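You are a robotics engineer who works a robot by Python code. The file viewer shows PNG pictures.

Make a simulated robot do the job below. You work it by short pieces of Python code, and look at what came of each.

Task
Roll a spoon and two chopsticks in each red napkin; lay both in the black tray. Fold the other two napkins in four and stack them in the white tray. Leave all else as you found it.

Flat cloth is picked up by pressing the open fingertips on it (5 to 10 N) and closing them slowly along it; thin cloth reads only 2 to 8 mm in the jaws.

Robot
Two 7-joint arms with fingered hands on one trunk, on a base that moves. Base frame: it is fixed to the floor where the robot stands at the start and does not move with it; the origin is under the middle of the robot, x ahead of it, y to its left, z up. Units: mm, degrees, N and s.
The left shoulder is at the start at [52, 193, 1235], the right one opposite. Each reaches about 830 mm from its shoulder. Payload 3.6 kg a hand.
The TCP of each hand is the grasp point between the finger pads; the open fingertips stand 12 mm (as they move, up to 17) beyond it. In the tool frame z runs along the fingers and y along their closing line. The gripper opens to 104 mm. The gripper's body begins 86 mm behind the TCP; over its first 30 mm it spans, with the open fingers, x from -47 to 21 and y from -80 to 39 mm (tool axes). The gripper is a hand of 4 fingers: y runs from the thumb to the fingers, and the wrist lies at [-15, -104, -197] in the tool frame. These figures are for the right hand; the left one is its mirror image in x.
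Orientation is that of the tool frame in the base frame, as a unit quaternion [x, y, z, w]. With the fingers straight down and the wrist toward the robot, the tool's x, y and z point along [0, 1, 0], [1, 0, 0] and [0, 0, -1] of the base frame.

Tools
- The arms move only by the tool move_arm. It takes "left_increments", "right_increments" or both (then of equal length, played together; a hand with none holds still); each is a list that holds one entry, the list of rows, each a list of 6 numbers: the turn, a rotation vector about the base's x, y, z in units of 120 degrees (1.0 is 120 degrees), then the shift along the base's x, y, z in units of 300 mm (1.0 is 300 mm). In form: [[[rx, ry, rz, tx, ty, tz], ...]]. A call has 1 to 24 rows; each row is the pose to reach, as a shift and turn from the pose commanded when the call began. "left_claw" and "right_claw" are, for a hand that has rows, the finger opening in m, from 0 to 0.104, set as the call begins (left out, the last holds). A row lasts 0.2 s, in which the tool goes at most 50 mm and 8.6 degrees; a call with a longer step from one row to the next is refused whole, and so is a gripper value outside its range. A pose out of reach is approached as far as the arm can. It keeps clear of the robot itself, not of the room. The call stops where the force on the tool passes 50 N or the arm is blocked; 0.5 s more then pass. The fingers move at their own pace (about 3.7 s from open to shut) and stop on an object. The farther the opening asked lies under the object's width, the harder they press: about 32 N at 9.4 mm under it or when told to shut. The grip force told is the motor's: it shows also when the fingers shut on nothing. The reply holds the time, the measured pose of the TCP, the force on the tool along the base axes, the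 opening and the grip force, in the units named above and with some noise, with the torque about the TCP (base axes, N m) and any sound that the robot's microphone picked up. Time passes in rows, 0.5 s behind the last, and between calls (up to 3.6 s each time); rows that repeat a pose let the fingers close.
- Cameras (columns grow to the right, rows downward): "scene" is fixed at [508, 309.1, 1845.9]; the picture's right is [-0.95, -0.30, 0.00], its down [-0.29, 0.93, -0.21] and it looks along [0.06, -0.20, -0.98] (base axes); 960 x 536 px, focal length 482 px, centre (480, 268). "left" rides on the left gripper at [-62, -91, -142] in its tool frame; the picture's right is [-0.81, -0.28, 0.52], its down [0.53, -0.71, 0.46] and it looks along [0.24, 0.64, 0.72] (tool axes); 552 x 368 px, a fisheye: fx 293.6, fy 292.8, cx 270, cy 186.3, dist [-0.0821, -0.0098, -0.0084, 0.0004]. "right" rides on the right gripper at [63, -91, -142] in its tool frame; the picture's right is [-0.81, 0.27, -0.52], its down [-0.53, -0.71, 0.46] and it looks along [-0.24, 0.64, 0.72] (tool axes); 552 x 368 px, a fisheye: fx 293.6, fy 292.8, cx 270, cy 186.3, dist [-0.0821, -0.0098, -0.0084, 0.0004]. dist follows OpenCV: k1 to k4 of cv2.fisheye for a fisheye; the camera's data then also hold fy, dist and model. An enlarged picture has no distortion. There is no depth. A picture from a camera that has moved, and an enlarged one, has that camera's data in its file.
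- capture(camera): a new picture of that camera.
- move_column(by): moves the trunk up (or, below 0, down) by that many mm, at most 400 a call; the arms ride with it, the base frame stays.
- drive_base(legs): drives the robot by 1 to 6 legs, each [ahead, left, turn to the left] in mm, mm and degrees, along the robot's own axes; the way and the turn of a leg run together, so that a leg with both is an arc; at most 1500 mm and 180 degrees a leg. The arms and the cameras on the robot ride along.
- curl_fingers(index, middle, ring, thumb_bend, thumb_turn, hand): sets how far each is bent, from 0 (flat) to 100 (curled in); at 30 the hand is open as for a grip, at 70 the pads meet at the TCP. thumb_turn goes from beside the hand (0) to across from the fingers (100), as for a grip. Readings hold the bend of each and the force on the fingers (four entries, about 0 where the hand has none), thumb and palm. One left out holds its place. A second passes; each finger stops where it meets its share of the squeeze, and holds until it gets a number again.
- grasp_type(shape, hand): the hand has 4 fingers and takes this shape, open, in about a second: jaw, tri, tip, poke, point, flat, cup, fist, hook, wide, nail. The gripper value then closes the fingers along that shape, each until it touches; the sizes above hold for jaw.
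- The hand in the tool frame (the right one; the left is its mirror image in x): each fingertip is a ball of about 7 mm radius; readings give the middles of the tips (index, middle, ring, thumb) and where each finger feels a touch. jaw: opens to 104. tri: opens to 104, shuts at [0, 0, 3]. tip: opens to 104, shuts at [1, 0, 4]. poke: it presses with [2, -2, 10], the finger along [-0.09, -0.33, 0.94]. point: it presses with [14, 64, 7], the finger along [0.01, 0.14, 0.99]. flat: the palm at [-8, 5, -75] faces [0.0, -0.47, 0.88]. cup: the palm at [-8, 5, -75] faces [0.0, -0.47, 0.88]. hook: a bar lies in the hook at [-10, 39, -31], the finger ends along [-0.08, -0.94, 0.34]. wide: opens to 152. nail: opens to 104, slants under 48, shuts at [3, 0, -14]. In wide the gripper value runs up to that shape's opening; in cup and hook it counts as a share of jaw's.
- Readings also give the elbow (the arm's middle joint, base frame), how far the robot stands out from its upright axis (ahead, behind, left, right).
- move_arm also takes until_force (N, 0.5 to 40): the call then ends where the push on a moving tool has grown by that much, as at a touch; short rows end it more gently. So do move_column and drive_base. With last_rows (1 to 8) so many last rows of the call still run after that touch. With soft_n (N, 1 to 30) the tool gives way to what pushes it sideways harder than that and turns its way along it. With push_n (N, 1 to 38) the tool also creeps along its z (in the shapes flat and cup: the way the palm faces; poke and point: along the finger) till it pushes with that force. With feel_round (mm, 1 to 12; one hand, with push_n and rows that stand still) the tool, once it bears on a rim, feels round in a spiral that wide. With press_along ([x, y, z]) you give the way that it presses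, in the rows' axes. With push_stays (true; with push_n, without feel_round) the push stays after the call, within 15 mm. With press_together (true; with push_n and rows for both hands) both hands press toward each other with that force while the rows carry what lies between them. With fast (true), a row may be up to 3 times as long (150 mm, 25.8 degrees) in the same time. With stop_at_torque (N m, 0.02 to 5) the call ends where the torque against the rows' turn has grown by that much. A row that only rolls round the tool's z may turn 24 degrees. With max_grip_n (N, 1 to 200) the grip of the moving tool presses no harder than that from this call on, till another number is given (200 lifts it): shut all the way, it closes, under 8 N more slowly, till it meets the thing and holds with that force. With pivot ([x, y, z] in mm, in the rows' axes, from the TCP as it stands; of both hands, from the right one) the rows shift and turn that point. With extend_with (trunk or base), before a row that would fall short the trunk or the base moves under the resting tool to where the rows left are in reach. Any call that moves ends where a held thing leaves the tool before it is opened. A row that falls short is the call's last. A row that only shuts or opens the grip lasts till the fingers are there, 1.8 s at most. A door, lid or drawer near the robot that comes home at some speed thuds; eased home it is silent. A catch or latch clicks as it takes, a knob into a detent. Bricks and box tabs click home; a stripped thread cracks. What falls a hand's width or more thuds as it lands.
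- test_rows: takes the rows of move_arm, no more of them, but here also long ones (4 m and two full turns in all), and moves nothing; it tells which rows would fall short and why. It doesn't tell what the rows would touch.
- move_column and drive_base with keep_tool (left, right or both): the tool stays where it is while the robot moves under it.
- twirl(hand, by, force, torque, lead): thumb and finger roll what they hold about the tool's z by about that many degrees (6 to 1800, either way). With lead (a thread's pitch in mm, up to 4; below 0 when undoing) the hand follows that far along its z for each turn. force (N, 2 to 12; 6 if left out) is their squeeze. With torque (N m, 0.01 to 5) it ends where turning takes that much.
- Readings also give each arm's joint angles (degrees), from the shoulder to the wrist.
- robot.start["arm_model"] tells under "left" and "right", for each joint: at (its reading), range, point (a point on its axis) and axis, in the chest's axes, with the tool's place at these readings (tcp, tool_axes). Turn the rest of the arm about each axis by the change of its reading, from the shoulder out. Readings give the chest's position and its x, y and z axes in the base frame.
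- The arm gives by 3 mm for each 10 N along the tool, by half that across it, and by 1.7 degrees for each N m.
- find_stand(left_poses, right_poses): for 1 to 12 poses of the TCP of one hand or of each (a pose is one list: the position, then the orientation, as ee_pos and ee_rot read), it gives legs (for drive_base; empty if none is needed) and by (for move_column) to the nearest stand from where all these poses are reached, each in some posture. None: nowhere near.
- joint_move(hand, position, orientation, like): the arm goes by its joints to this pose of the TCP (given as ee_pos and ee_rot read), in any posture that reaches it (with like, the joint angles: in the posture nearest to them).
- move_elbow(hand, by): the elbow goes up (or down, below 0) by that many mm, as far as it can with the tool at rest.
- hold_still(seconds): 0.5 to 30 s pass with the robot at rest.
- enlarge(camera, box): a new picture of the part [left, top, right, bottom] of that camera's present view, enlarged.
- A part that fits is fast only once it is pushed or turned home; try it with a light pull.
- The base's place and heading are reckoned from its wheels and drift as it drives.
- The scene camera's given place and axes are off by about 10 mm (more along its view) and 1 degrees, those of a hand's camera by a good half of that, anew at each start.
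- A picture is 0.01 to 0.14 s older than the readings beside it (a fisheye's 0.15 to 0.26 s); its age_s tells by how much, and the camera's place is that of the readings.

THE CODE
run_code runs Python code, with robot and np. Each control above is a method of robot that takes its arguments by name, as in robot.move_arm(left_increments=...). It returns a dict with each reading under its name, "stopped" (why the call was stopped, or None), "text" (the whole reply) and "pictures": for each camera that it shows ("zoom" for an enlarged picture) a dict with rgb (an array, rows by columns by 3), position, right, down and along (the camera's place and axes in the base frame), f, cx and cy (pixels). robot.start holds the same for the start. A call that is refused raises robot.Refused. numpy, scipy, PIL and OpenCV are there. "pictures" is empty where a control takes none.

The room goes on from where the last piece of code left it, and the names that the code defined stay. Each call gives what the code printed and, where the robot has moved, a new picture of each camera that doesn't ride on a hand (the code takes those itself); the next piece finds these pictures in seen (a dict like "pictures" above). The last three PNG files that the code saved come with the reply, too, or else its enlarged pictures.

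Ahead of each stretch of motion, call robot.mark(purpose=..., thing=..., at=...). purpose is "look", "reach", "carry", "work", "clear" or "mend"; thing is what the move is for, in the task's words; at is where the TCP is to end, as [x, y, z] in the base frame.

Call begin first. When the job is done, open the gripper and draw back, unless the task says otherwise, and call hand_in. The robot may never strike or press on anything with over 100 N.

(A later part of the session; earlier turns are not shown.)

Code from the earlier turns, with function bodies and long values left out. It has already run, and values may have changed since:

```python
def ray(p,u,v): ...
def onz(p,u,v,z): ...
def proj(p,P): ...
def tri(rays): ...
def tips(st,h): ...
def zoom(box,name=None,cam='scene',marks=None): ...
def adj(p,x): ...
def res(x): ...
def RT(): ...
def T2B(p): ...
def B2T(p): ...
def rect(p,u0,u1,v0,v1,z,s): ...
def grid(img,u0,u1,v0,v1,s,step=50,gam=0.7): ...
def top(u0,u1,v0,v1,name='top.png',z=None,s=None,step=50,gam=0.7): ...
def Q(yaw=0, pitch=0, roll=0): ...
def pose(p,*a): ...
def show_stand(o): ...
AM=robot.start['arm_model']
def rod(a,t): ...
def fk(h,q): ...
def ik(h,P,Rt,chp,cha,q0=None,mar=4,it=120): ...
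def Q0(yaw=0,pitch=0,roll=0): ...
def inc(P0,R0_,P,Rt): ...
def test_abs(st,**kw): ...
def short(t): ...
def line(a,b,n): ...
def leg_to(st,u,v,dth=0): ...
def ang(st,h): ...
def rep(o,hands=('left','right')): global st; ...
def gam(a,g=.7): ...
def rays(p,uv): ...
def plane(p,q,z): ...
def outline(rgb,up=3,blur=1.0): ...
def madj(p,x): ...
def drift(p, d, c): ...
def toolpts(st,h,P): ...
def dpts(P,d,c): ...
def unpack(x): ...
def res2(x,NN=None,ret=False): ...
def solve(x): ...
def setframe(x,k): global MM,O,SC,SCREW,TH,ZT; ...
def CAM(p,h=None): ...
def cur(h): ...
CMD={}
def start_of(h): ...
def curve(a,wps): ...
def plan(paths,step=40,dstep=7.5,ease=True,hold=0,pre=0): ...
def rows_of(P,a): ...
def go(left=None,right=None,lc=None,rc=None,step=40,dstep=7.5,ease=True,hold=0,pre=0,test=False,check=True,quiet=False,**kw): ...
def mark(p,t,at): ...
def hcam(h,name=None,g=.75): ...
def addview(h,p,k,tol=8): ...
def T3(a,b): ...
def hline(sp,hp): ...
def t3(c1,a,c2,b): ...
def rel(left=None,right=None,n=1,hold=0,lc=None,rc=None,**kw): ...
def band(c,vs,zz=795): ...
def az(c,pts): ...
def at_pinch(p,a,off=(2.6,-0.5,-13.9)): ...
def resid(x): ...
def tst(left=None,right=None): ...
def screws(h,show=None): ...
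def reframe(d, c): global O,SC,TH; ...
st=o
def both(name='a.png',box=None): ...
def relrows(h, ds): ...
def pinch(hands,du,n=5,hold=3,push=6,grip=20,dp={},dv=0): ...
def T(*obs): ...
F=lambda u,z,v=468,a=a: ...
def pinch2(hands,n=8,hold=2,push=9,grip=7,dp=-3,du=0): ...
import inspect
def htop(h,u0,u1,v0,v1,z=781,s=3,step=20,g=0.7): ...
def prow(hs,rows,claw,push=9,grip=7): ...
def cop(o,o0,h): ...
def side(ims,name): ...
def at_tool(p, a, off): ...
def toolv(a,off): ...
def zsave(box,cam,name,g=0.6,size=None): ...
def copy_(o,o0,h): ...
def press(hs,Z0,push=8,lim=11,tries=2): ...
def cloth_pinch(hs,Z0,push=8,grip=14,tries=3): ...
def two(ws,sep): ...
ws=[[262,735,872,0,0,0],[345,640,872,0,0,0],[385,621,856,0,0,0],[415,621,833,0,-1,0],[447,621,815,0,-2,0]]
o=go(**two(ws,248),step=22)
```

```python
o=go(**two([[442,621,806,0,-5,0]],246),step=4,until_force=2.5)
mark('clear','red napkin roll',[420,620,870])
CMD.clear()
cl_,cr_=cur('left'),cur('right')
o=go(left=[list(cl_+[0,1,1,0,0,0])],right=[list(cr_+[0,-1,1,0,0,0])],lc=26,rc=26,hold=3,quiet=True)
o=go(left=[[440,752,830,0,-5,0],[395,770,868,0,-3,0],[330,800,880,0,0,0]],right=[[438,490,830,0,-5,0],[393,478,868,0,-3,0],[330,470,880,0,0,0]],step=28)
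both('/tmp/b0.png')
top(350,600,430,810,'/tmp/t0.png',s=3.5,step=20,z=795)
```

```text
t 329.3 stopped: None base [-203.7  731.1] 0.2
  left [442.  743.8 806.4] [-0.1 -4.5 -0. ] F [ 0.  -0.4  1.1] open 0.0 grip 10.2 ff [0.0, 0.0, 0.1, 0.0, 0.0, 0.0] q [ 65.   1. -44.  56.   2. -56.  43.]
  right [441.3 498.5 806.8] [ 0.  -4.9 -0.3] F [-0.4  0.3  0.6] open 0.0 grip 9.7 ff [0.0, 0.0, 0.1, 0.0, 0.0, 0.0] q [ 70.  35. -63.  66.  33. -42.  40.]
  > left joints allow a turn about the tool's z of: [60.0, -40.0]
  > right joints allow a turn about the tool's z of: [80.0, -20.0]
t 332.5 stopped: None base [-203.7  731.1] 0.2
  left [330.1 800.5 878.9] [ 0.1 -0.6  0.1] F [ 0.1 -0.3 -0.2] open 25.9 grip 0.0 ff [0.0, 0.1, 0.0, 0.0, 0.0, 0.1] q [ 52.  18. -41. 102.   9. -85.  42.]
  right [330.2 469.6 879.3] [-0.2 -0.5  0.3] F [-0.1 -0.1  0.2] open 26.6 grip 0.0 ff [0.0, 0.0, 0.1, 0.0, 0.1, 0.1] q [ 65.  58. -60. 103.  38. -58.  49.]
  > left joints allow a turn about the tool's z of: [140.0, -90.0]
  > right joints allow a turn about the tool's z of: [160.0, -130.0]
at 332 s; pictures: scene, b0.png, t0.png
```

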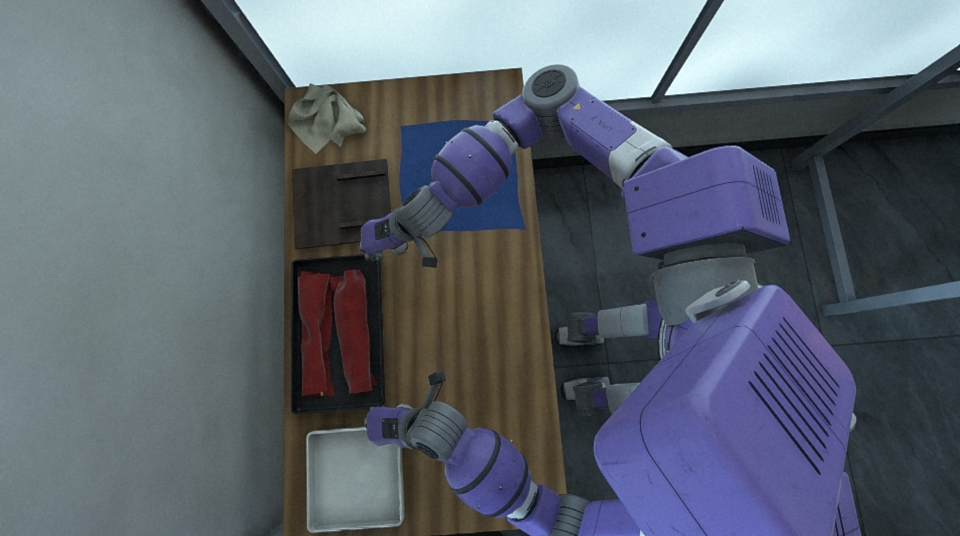

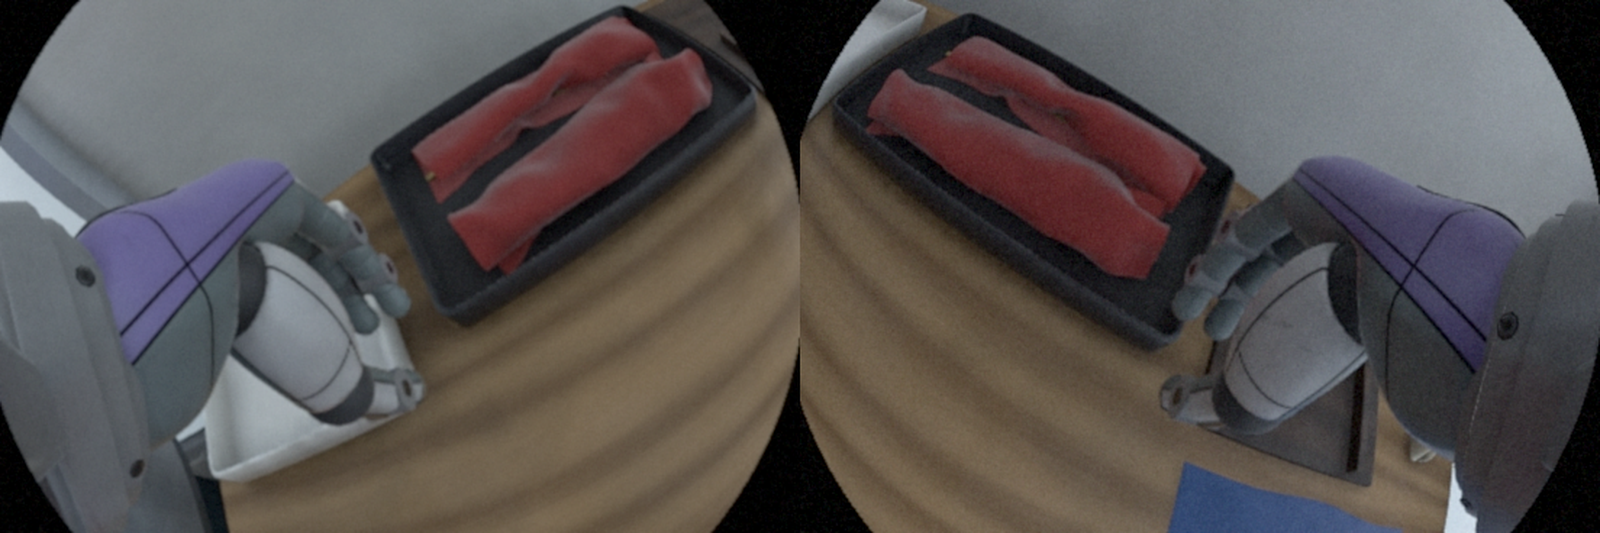

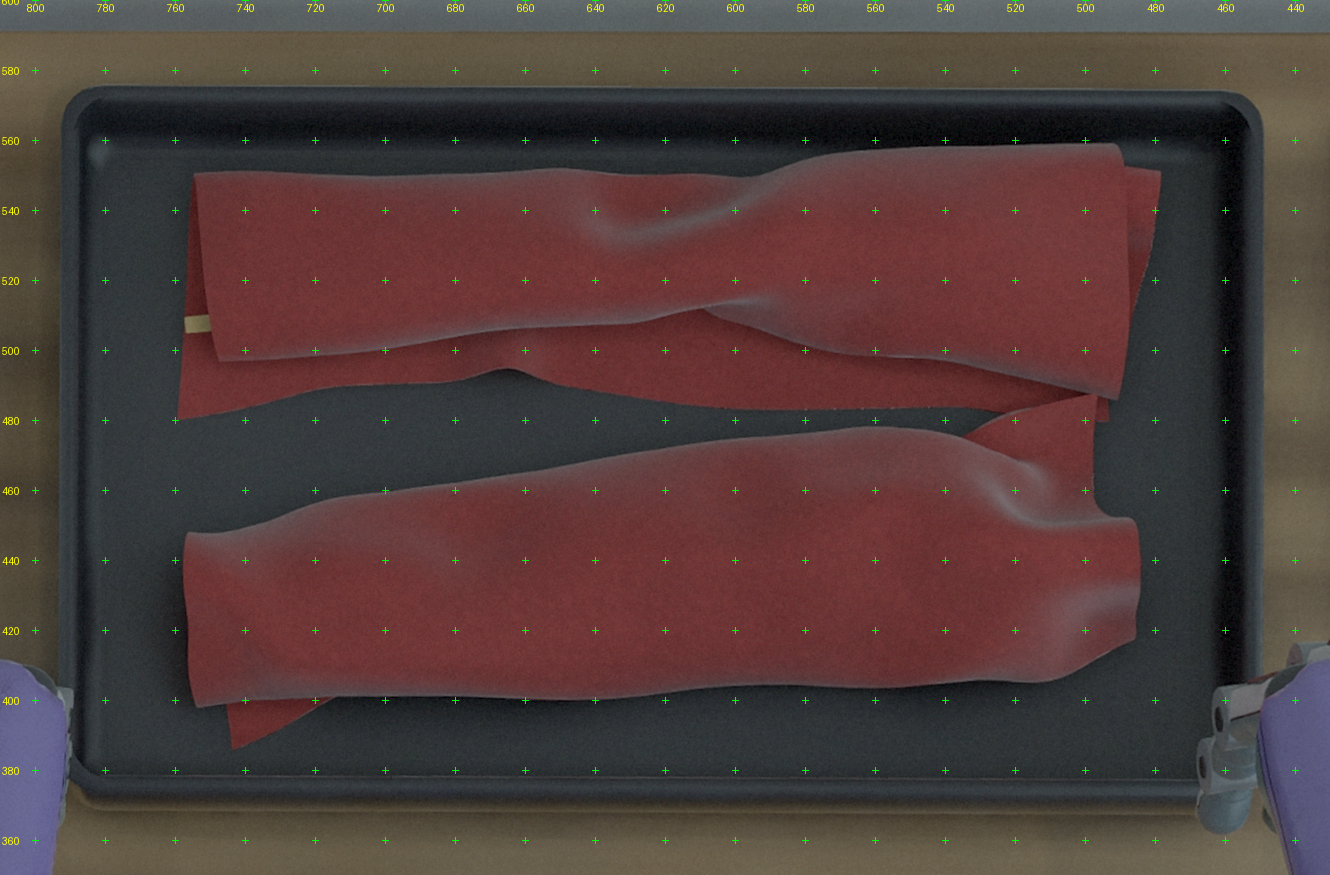

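```python
zsave([270,80,400,200],'left','/tmp/z1.png',0.55,900)
zsave([170,90,300,210],'right','/tmp/z2.png',0.55,900)
zsave([370,0,510,120],'left','/tmp/z3.png',0.55,900)
```

```text
at 332 s; pictures: z1.png, z2.png, z3.png
```

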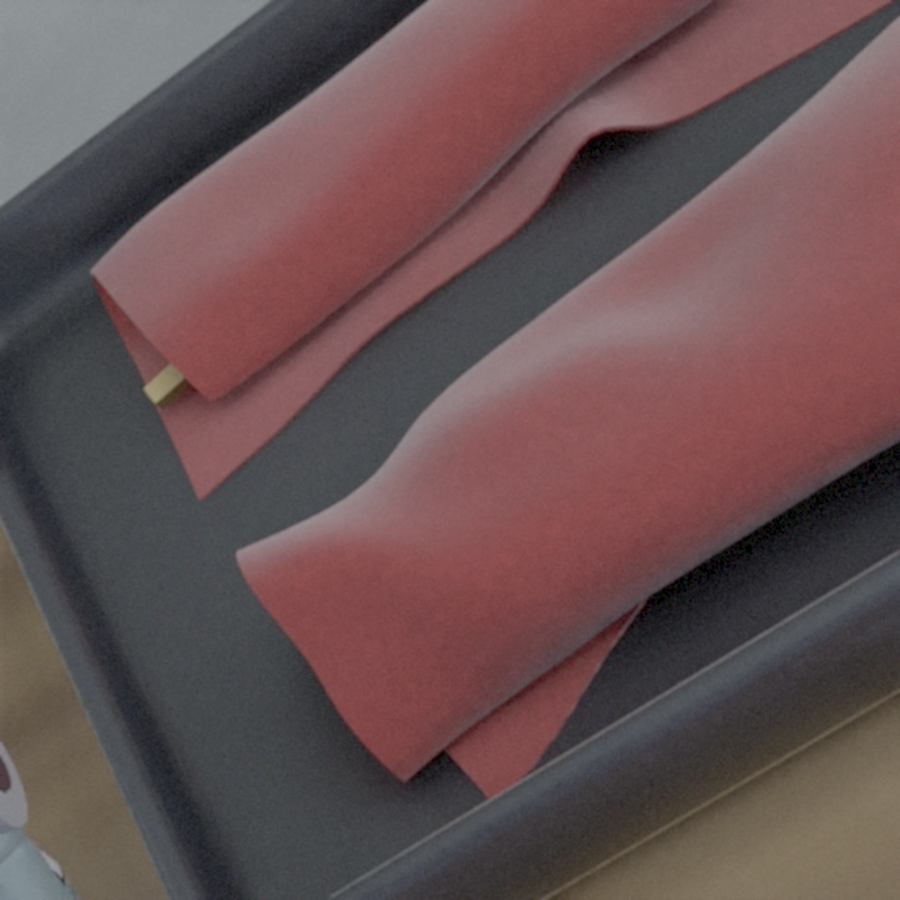

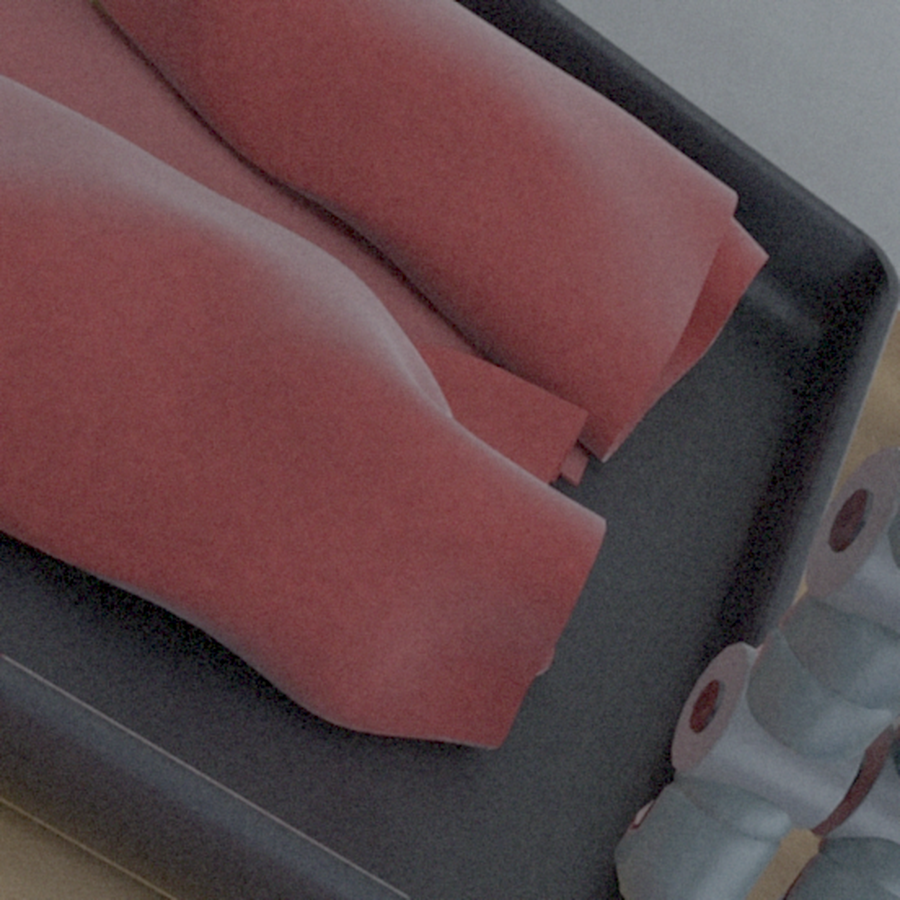

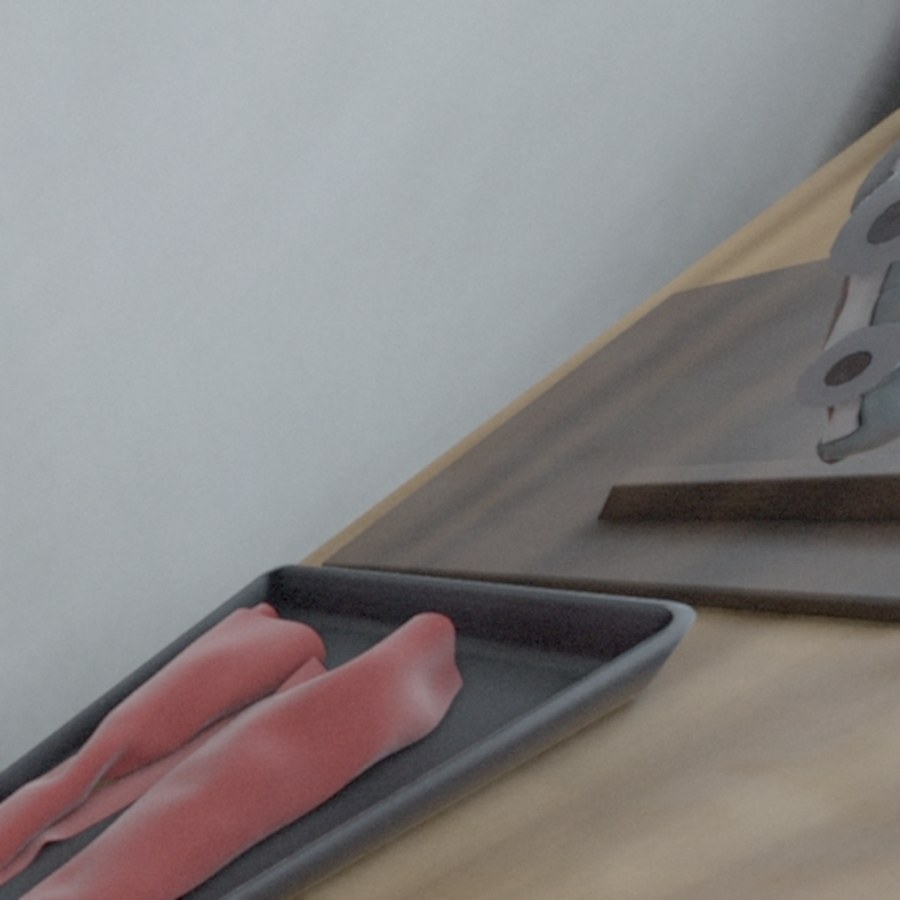

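```python
mark('work','red napkin roll',[437,520,803])
CMD.clear()
wp=[[385,495,868,0,4,0],[432,518,840,0,8,0],[436.5,519,815,0,8,0]]
go(right=wp+[[436.5,519,800,0,8,0]],step=25,test=True)
o=go(right=wp,rc=63,step=25)
Z0=o
o=go(right=[[436.5,519,798,0,8,0]],step=4,until_force=1.5)
print(o['right_fingertips'],o.get('right_touch'),B2T(tips(st,'right')))
both('/tmp/b1.png',box=[120,110,400,368])
```

```text
8 rows: every row is in reach
t 334.4 stopped: None base [-203.8  731.2] 0.2
  right [436.3 519.5 814.8] [ 0.   8.1 -0.3] F [-0.6  0.2  0.1] open 61.9 grip 0.1 ff [0.0, 0.0, 0.0, 0.0, 0.0, 0.0] q [ 78.  28. -64.  57.  47. -55.  29.]
  > right joints allow a turn about the tool's z of: [60.0, -40.0]
t 336.1 stopped: stopped in row 6 (right hand): the force on the tool changed by as much as was asked; the commanded pose now lies on the row's line, as far along as the tool got base [-203.8  731.2] 0.2
  right [436.3 518.9 803.1] [-0.1  8.  -0.3] F [-0.8 -0.1  1.5] open 62.3 grip 0.1 ff [0.1, 0.0, 0.1, 0.1, 0.0, 0.0] q [ 77.  27. -64.  54.  46. -53.  28.]
  > right joints allow a turn about the tool's z of: [60.0, -30.0]
  > stopped in row 6 (right hand): the force on the tool changed by as much as was asked; the commanded pose now lies on the row's line, as far along as the tool got
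[[9.4, 38.0, 4.4], [-8.8, 37.9, 4.1], [-25.0, -6.7, -54.8], [0.0, -39.1, 3.3]] None [[473.3 528.2 793.4]
 [473.3 510.  793.8]
 [437.3 494.2 858.4]
 [397.1 518.9 805.3]]
at 336 s; pictures: scene, b1.png
```

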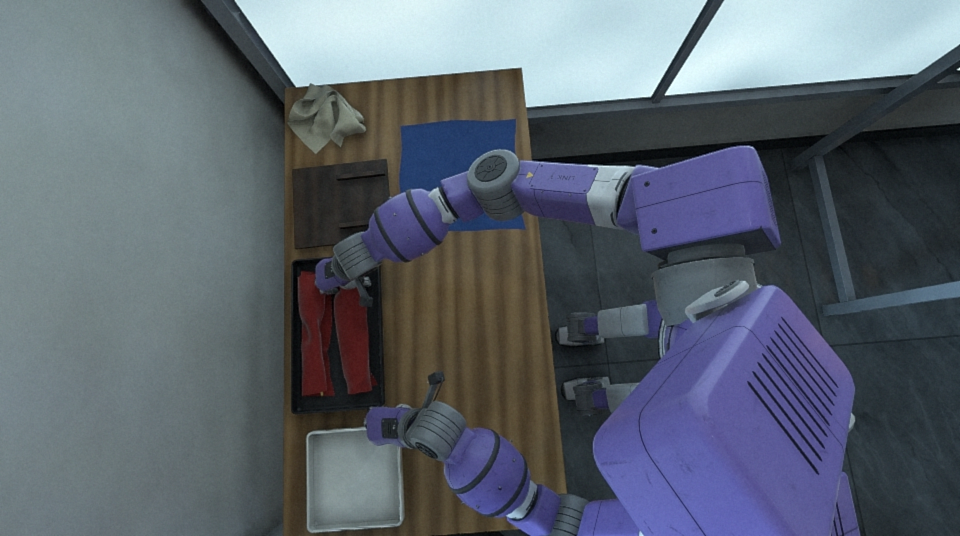

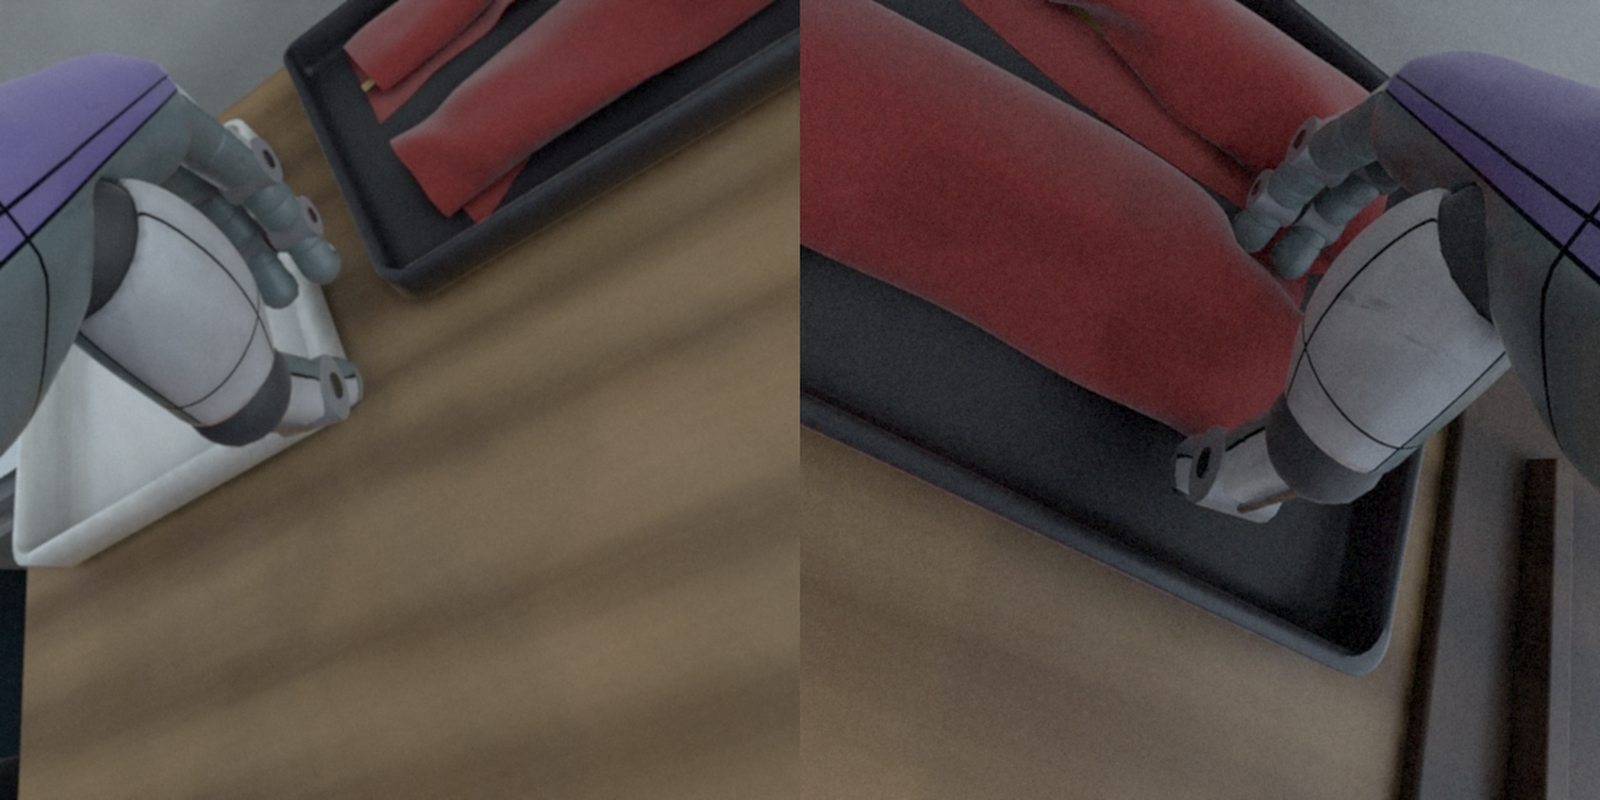

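```python
CMD.clear()
o=go(right=[[434.5,519,801,0,5.5,0],[431,519,799,0,3,0]],rc=38,step=1.6,dstep=1.2,hold=1,max_grip_n=3)
print(o['right_fingertips'],o.get('right_touch'))
both('/tmp/b1.png',box=[120,110,400,368])
o=go(right=[[431.5,519,806,0,4,0],[432,524,826,0,6,0],[436,560,836,0,6,0]],rc=60,step=8)
top(350,600,430,810,'/tmp/t0.png',s=3.5,step=20,z=795)
both('/tmp/b0.png')
```

```text
t 337.9 stopped: None base [-203.8  731.2] 0.2
  right [431.1 519.3 798.7] [0.2 3.2 0. ] F [-0.3  0.1  0.9] open 38.9 grip 3.1 ff [0.0, 0.0, 0.1, 0.1, 0.0, 0.0] q [ 73.  31. -64.  62.  41. -49.  35.]
  > right joints allow a turn about the tool's z of: [70.0, -50.0]
[[9.0, 27.8, 4.0], [-8.9, 24.6, 3.1], [-25.3, -6.0, -60.5], [-0.2, -24.6, 2.0]] None
t 340.3 stopped: None base [-203.8  731.2] 0.2
  right [435.8 559.9 835.6] [0.2 6.  0.3] F [-0.6  0.1  0.2] open 58.3 grip 0.1 ff [0.0, 0.1, 0.1, 0.1, 0.1, 0.0] q [ 77.  27. -63.  64.  42. -59.  36.]
  > right joints allow a turn about the tool's z of: [60.0, -50.0]
at 340 s; pictures: scene, b1.png, t0.png, b0.png
```

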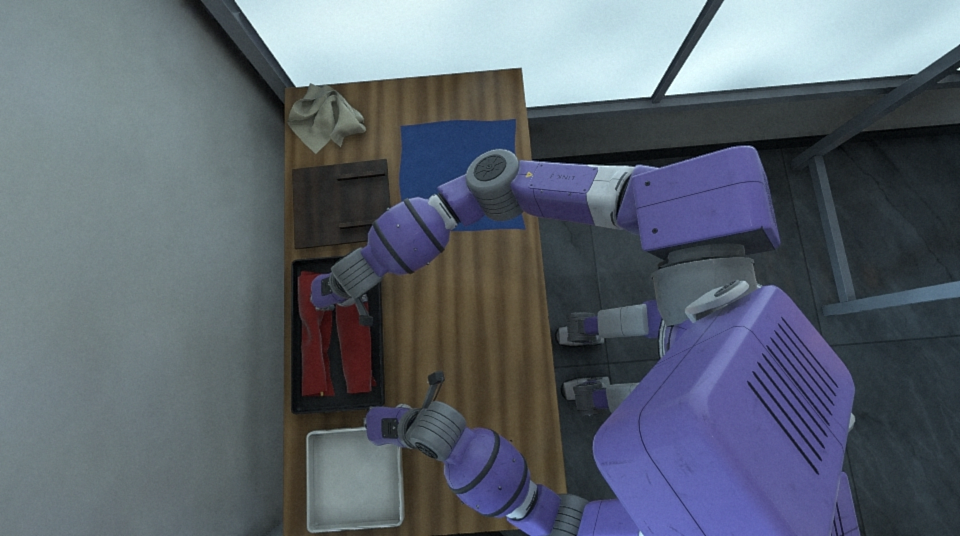

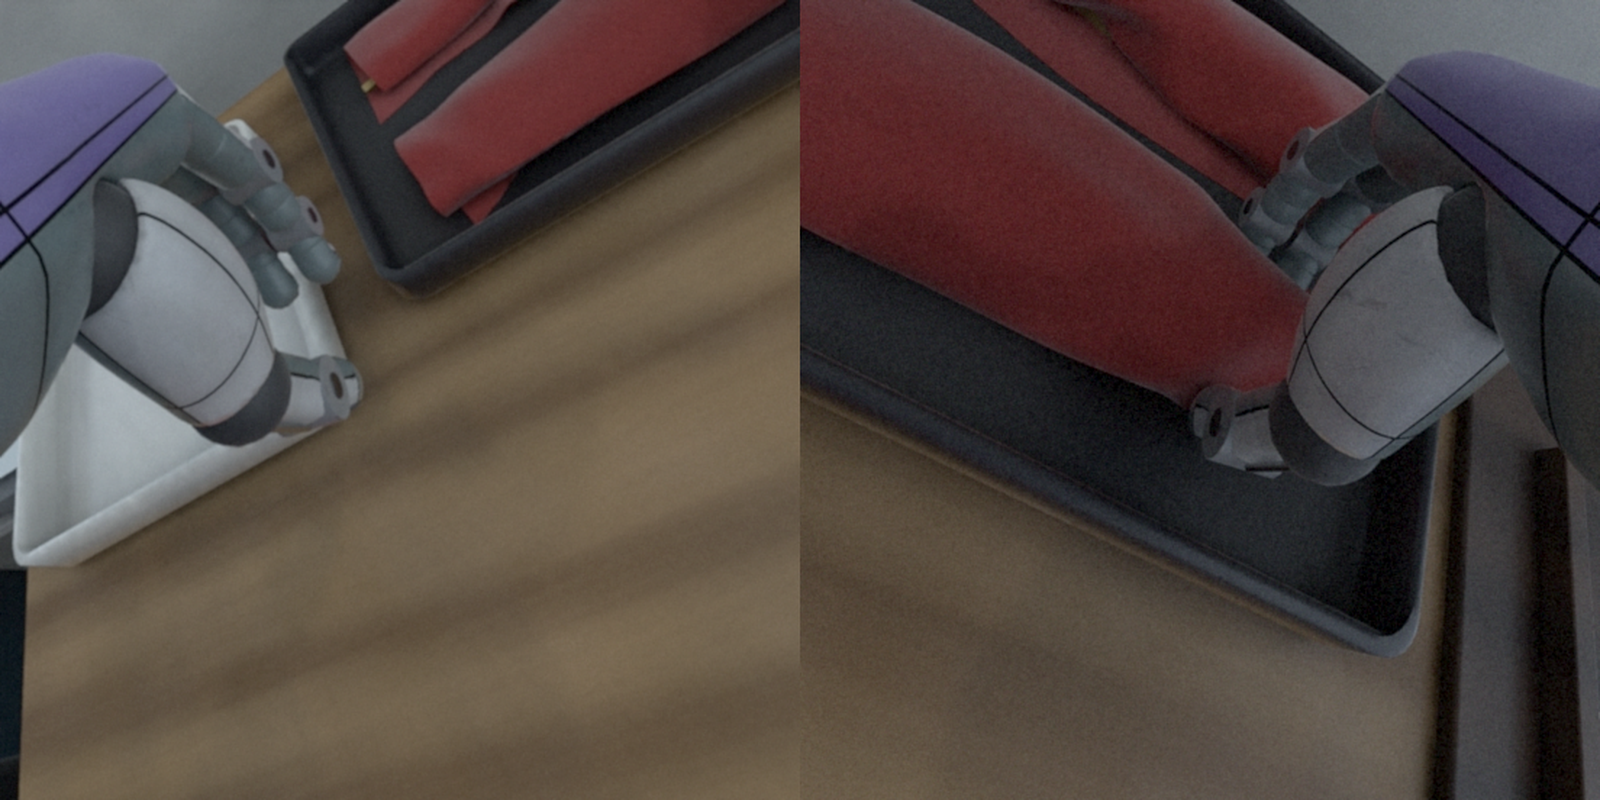

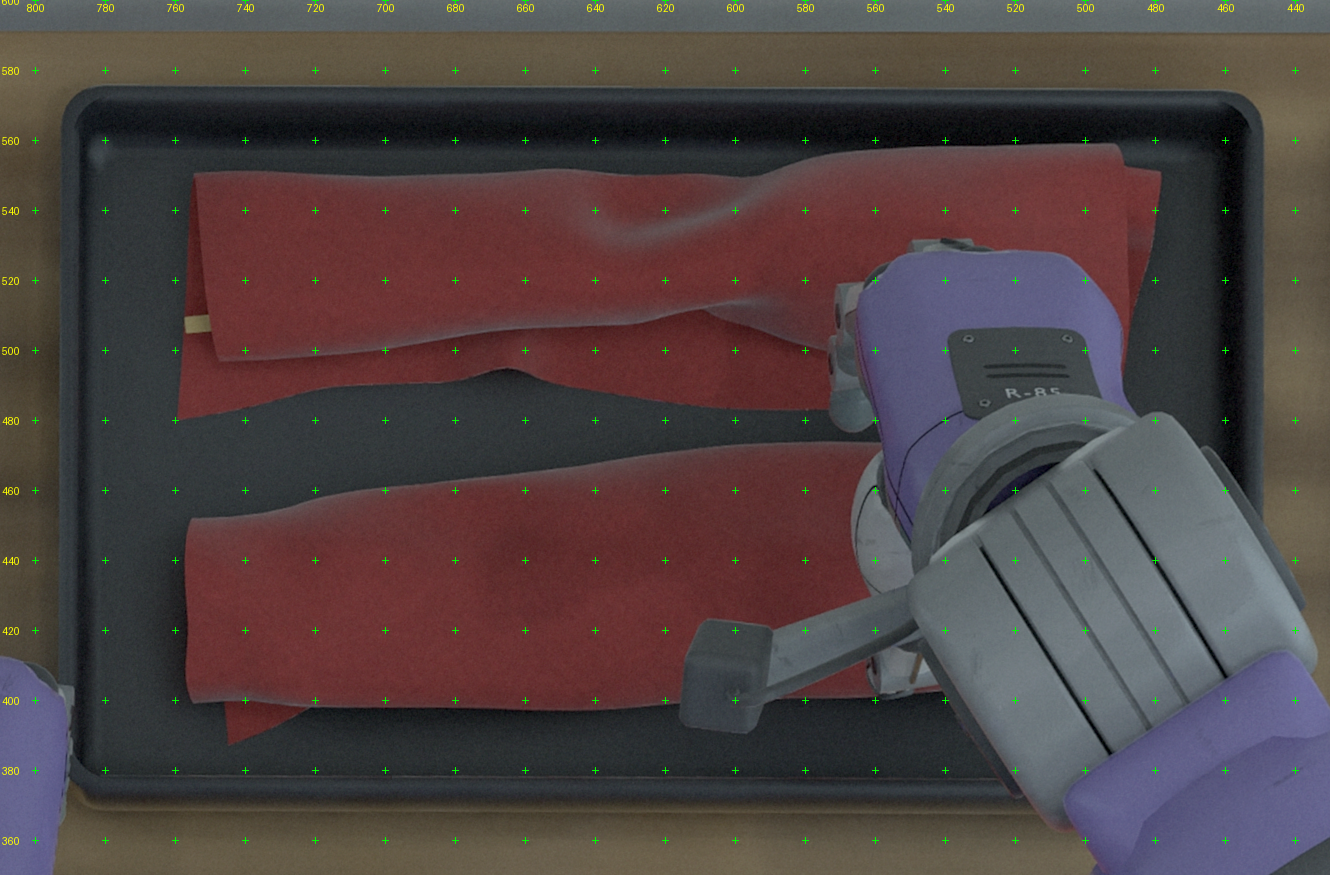

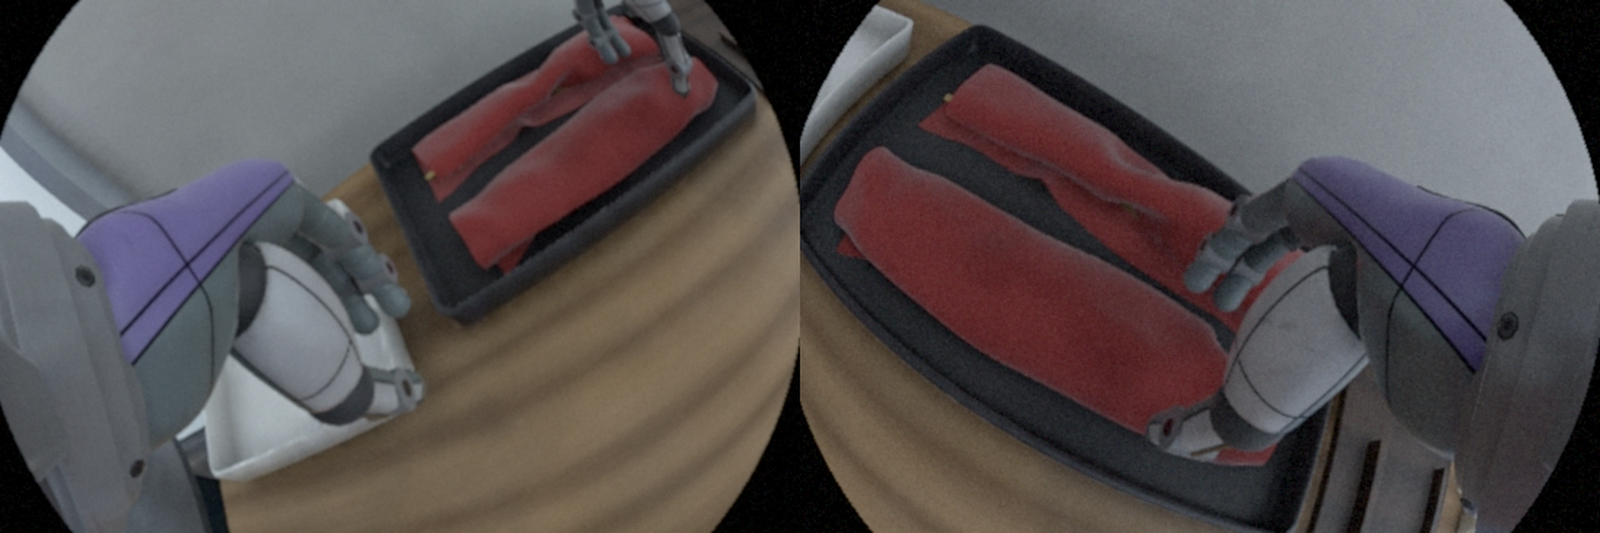

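```python
print(st['right_elbow'],B2T(st['right_elbow']),B2T(st['left_elbow']),st['stands out'])
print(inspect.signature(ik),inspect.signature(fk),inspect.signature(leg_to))
wl=[[260,720,880,-25,0,0],[150,600,870,-60,0,0],[72,503,860,-90,0,0]]
wr=[[380,540,875,25,3,0],[310,515,870,60,0,0],[272,503,860,90,0,0]]
go(left=wl,right=wr,step=35,test=True)
go(left=wl+[[72,503,795,-90,0,0],[72,503,945,-90,0,0]],right=wr+[[272,503,795,90,0,0],[272,503,945,90,0,0]],step=45,dstep=8.4,test=True)
top(0,340,100,450,'/tmp/t0.png',s=3,step=20)
```

```text
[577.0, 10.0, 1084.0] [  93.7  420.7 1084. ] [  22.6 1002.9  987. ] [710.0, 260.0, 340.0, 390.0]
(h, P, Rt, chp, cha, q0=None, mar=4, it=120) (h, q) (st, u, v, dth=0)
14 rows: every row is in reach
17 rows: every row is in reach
at 340 s; pictures: scene, t0.png
```

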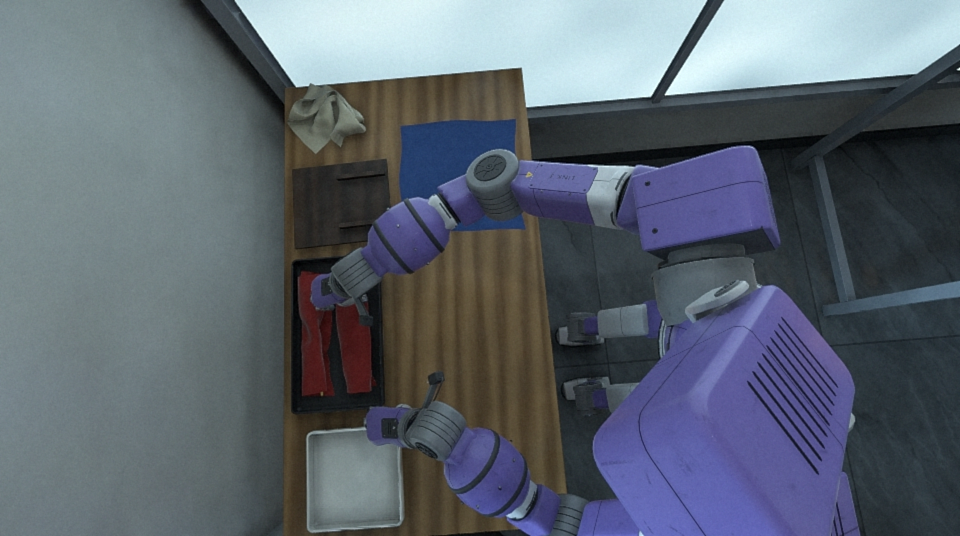

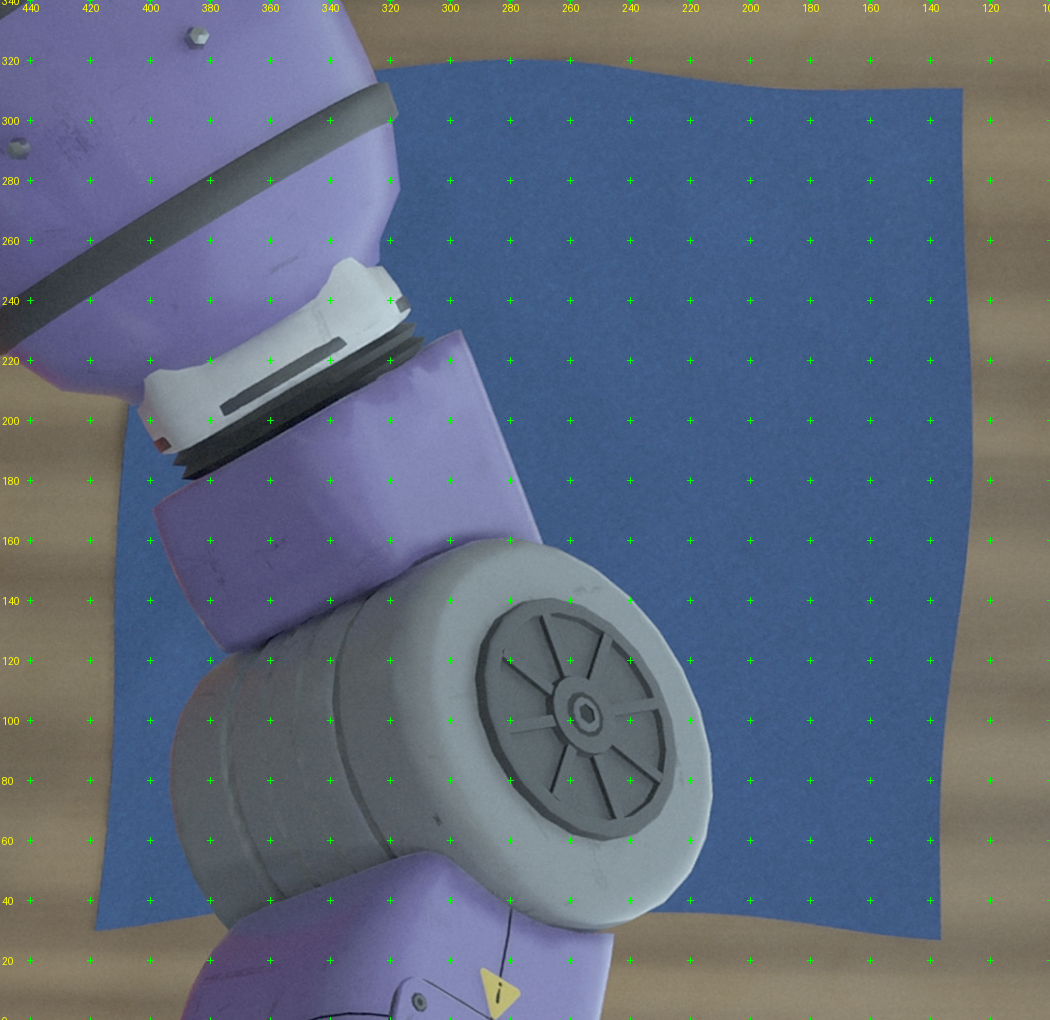

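```python
import inspect
print(cur('left'),cur('right'))
top(-50,650,-80,1100,'/tmp/all.png')
```

```text
[330.4 800.1 879.    0.1  -0.5   0.2] [435.8 559.9 835.6   0.2   6.    0.3]
at 340 s; pictures: all.png
```

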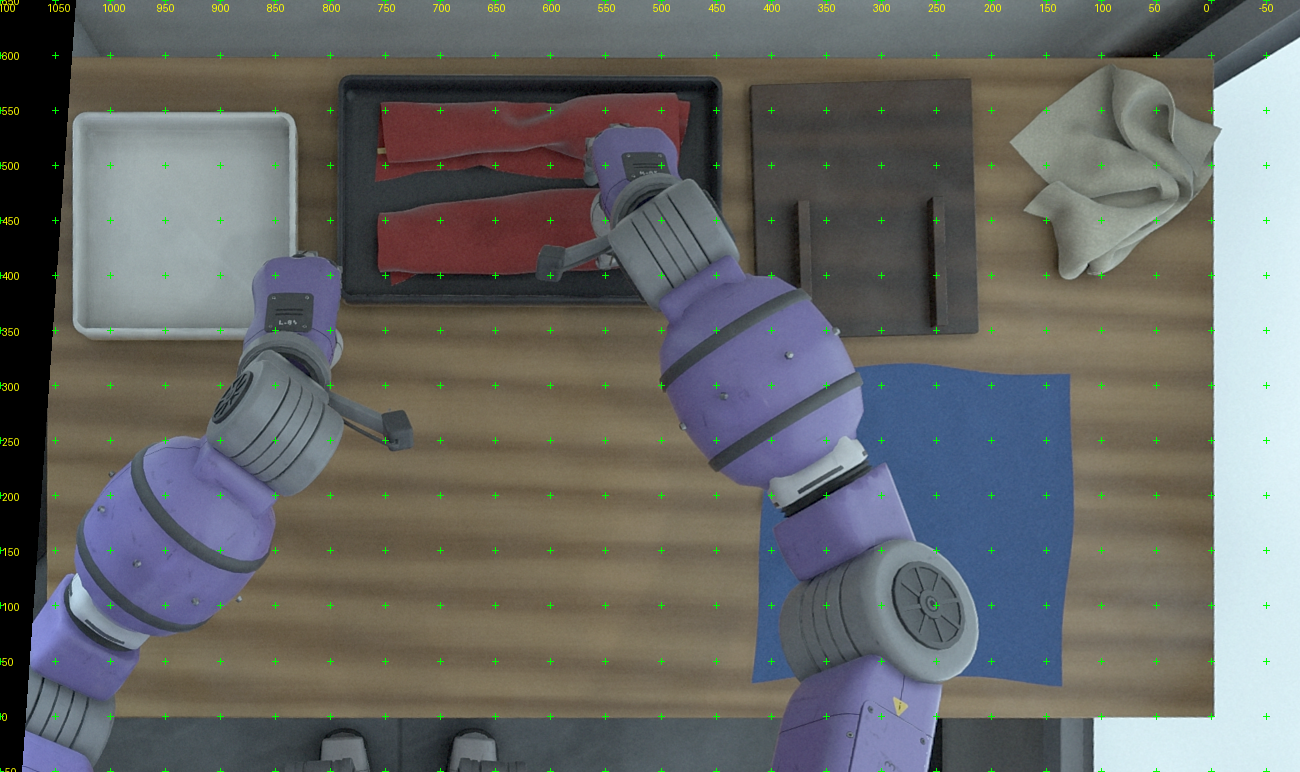

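```python
mark('reach','blue napkin',[272,272,860])
o=go(left=[[260,720,880,-25,0,0],[150,600,870,-60,0,0],[72,503,860,-90,0,0]],right=[[380,540,875,25,3,0],[310,515,870,60,0,0],[272,503,860,90,0,0]],lc=27,rc=27,step=35)
print(B2T(st['right_elbow']),B2T(st['left_elbow']),st['stands out'])
top(-100,650,-80,1100,'/tmp/all.png')
```

```text
t 343.7 stopped: None base [-203.8  731.2] 0.2
  left [ 71.8 503.1 859.6] [-90.2   0.    0. ] F [ 0.   0.  -0.4] open 27.0 grip 0.1 ff [0.1, 0.1, 0.1, 0.0, 0.1, 0.0] q [ 59.  -2. -75.  98.  41. -71.  -6.]
  right [271.8 503.5 859.5] [90.2 -0.1  0.3] F [-0.5  0.2 -0.1] open 27.4 grip 0.0 ff [0.0, 0.1, 0.0, 0.0, 0.0, 0.1] q [ 71.  52. -60.  80. 104. -70. -76.]
  > left joints allow a turn about the tool's z of: [80.0, -80.0]
  > right joints allow a turn about the tool's z of: [140.0, -120.0]
[  17.3  309.8 1108. ] [ 41.2 885.2 992. ] [540.0, 260.0, 260.0, 500.0]
at 344 s; pictures: scene, all.png
```

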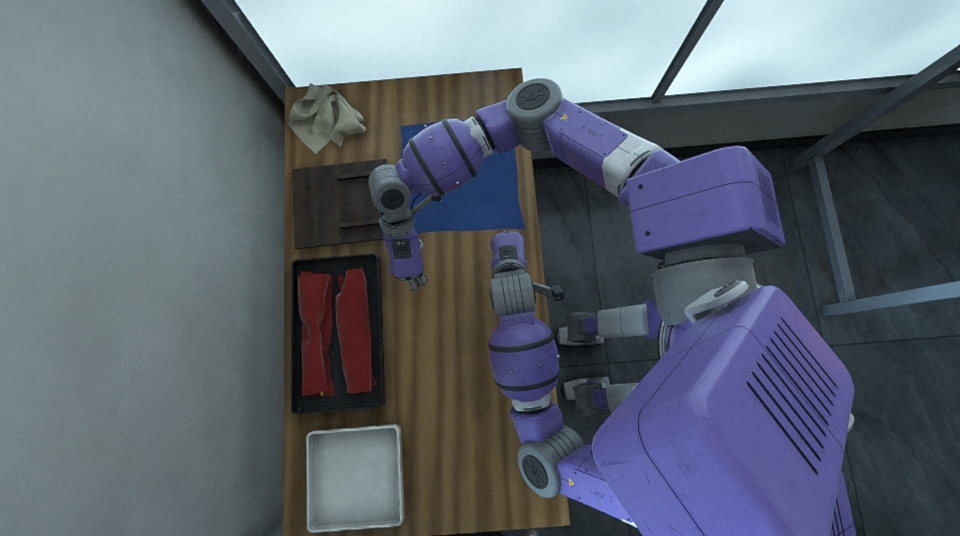

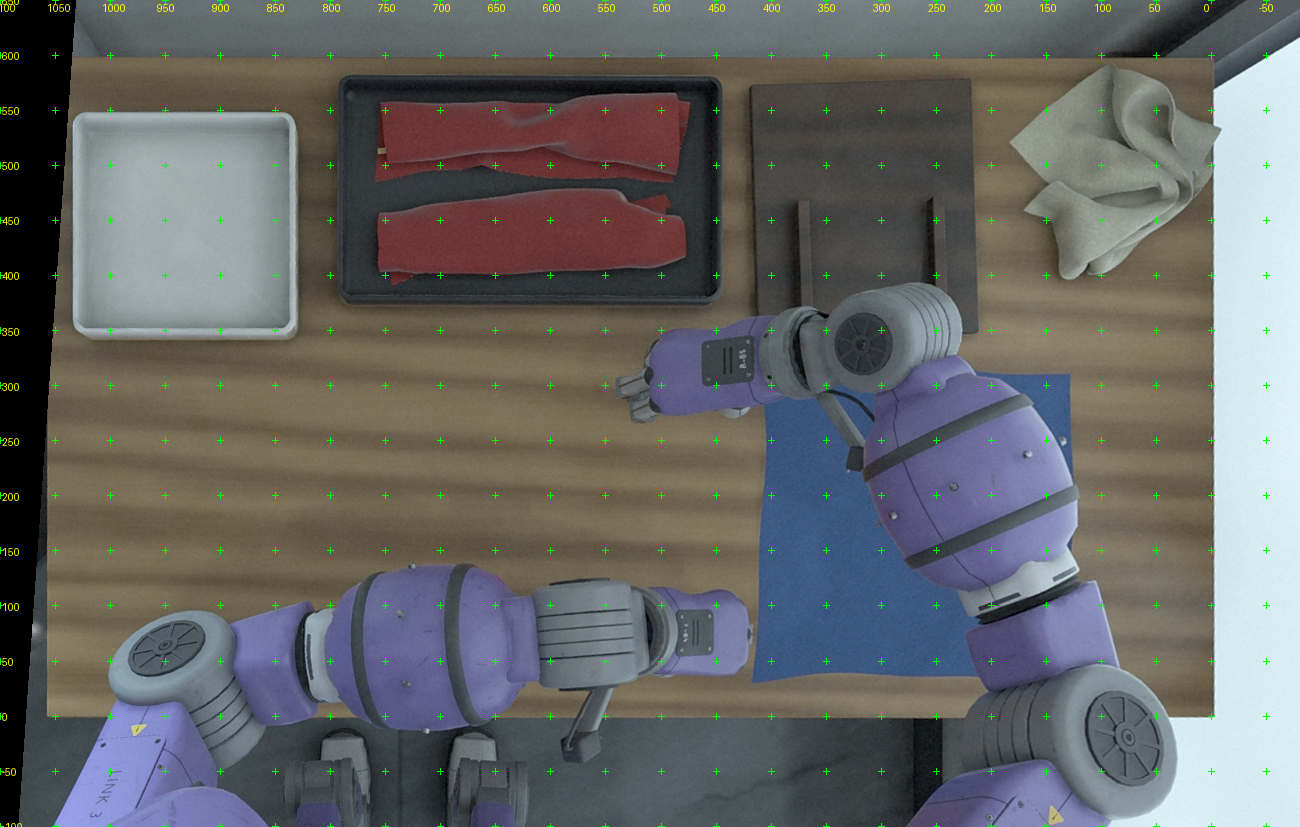

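```python
S=CAM(seen['scene'])
for nm,(px,py) in dict(sill_a=(600,103),sill_b=(780,92),sill_bot=(600,150),mull_bot=(657,100),fr1=(795,165),fr2=(815,160),fr3=(845,300),fr4=(955,290),corner=(290,88)).items():
    print(nm,[B2T(onz(S,px,py,z)).round(0).tolist() for z in (0,200,400,780)])
print('cam',B2T(S['position']))
zsave([560,0,960,330],'scene','/tmp/z.png',0.6)
chp=np.array(st['chest position']);cha=st['chest axes']
q0=np.array(st['right_joint angles'])
for dv in (0,-20,-40,-60):
    for z in (795,860,945):
        q,e1,e2,el=ik('right',T2B([272,503+dv,z]),Q(90,0,0),chp,cha,q0)
        print(dv,z,q.round(0),round(e1,1),round(e2,1),B2T(el).round(0))
print(AM['right']['range'])
```

```text
sill_a [[-408.0, -321.0, 0.0], [-350.0, -209.0, 200.0], [-292.0, -98.0, 400.0], [-182.0, 114.0, 780.0]]
sill_b [[-1161.0, -302.0, -0.0], [-1022.0, -192.0, 200.0], [-884.0, -83.0, 400.0], [-620.0, 125.0, 780.0]]
sill_bot [[-381.0, -110.0, 0.0], [-326.0, -21.0, 200.0], [-271.0, 68.0, 400.0], [-166.0, 237.0, 780.0]]
mull_bot [[-647.0, -313.0, 0.0], [-564.0, -202.0, 200.0], [-480.0, -91.0, 400.0], [-321.0, 119.0, 780.0]]
fr1 [[-1156.0, 25.0, 0.0], [-1018.0, 100.0, 200.0], [-880.0, 174.0, 400.0], [-617.0, 316.0, 780.0]]
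fr2 [[-1240.0, 11.0, 0.0], [-1093.0, 87.0, 200.0], [-946.0, 163.0, 400.0], [-666.0, 307.0, 780.0]]
fr3 [[-1231.0, 584.0, 0.0], [-1085.0, 599.0, 200.0], [-939.0, 613.0, 400.0], [-661.0, 641.0, 780.0]]
fr4 [[-1651.0, 580.0, 0.0], [-1460.0, 595.0, 200.0], [-1268.0, 610.0, 400.0], [-905.0, 639.0, 780.0]]
corner [[907.0, -515.0, 0.0], [824.0, -382.0, 200.0], [741.0, -250.0, 400.0], [584.0, 2.0, 780.0]]
cam [ 133.   720.4 1866.2]
0 795 [ 66.  47. -62.  71. 103. -66. -84.] 0.1 0.0 [  20.  329. 1082.]
0 860 [ 71.  52. -60.  81. 103. -70. -76.] 0.0 0.0 [  16.  309. 1108.]
0 945 [ 78.  56. -58.  88. 106. -76. -67.] 0.2 0.0 [  17.  295. 1140.]
-20 795 [ 66.  48. -61.  69. 104. -67. -87.] 0.2 0.0 [  18.  325. 1084.]
-20 860 [ 70.  54. -60.  79. 105. -71. -79.] 0.0 0.0 [  12.  305. 1111.]
-20 945 [ 77.  58. -57.  86. 107. -77. -70.] 0.2 0.0 [  11.  290. 1143.]
-40 795 [ 66.  49. -60.  67. 106. -69. -90.] 0.3 0.0 [  16.  322. 1087.]
-40 860 [ 70.  55. -59.  76. 106. -72. -82.] 0.0 0.0 [   9.  301. 1114.]
-40 945 [ 77.  59. -57.  84. 108. -79. -73.] 0.3 0.0 [   7.  286. 1146.]
-60 795 [ 67.  50. -60.  63. 107. -70. -93.] 0.0 0.0 [  15.  320. 1089.]
-60 860 [ 70.  55. -59.  74. 107. -74. -85.] 0.1 0.0 [   6.  298. 1117.]
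-60 945 [ 77.  60. -56.  82. 109. -80. -76.] 0.0 0.0 [   3.  283. 1148.]
[[-66.0, 170.0], [-23.0, 147.0], [-147.0, 147.0], [2.0, 144.0], [-164.0, 164.0], [-115.0, 115.0], [-172.0, 172.0]]
at 344 s; pictures: z.png
```

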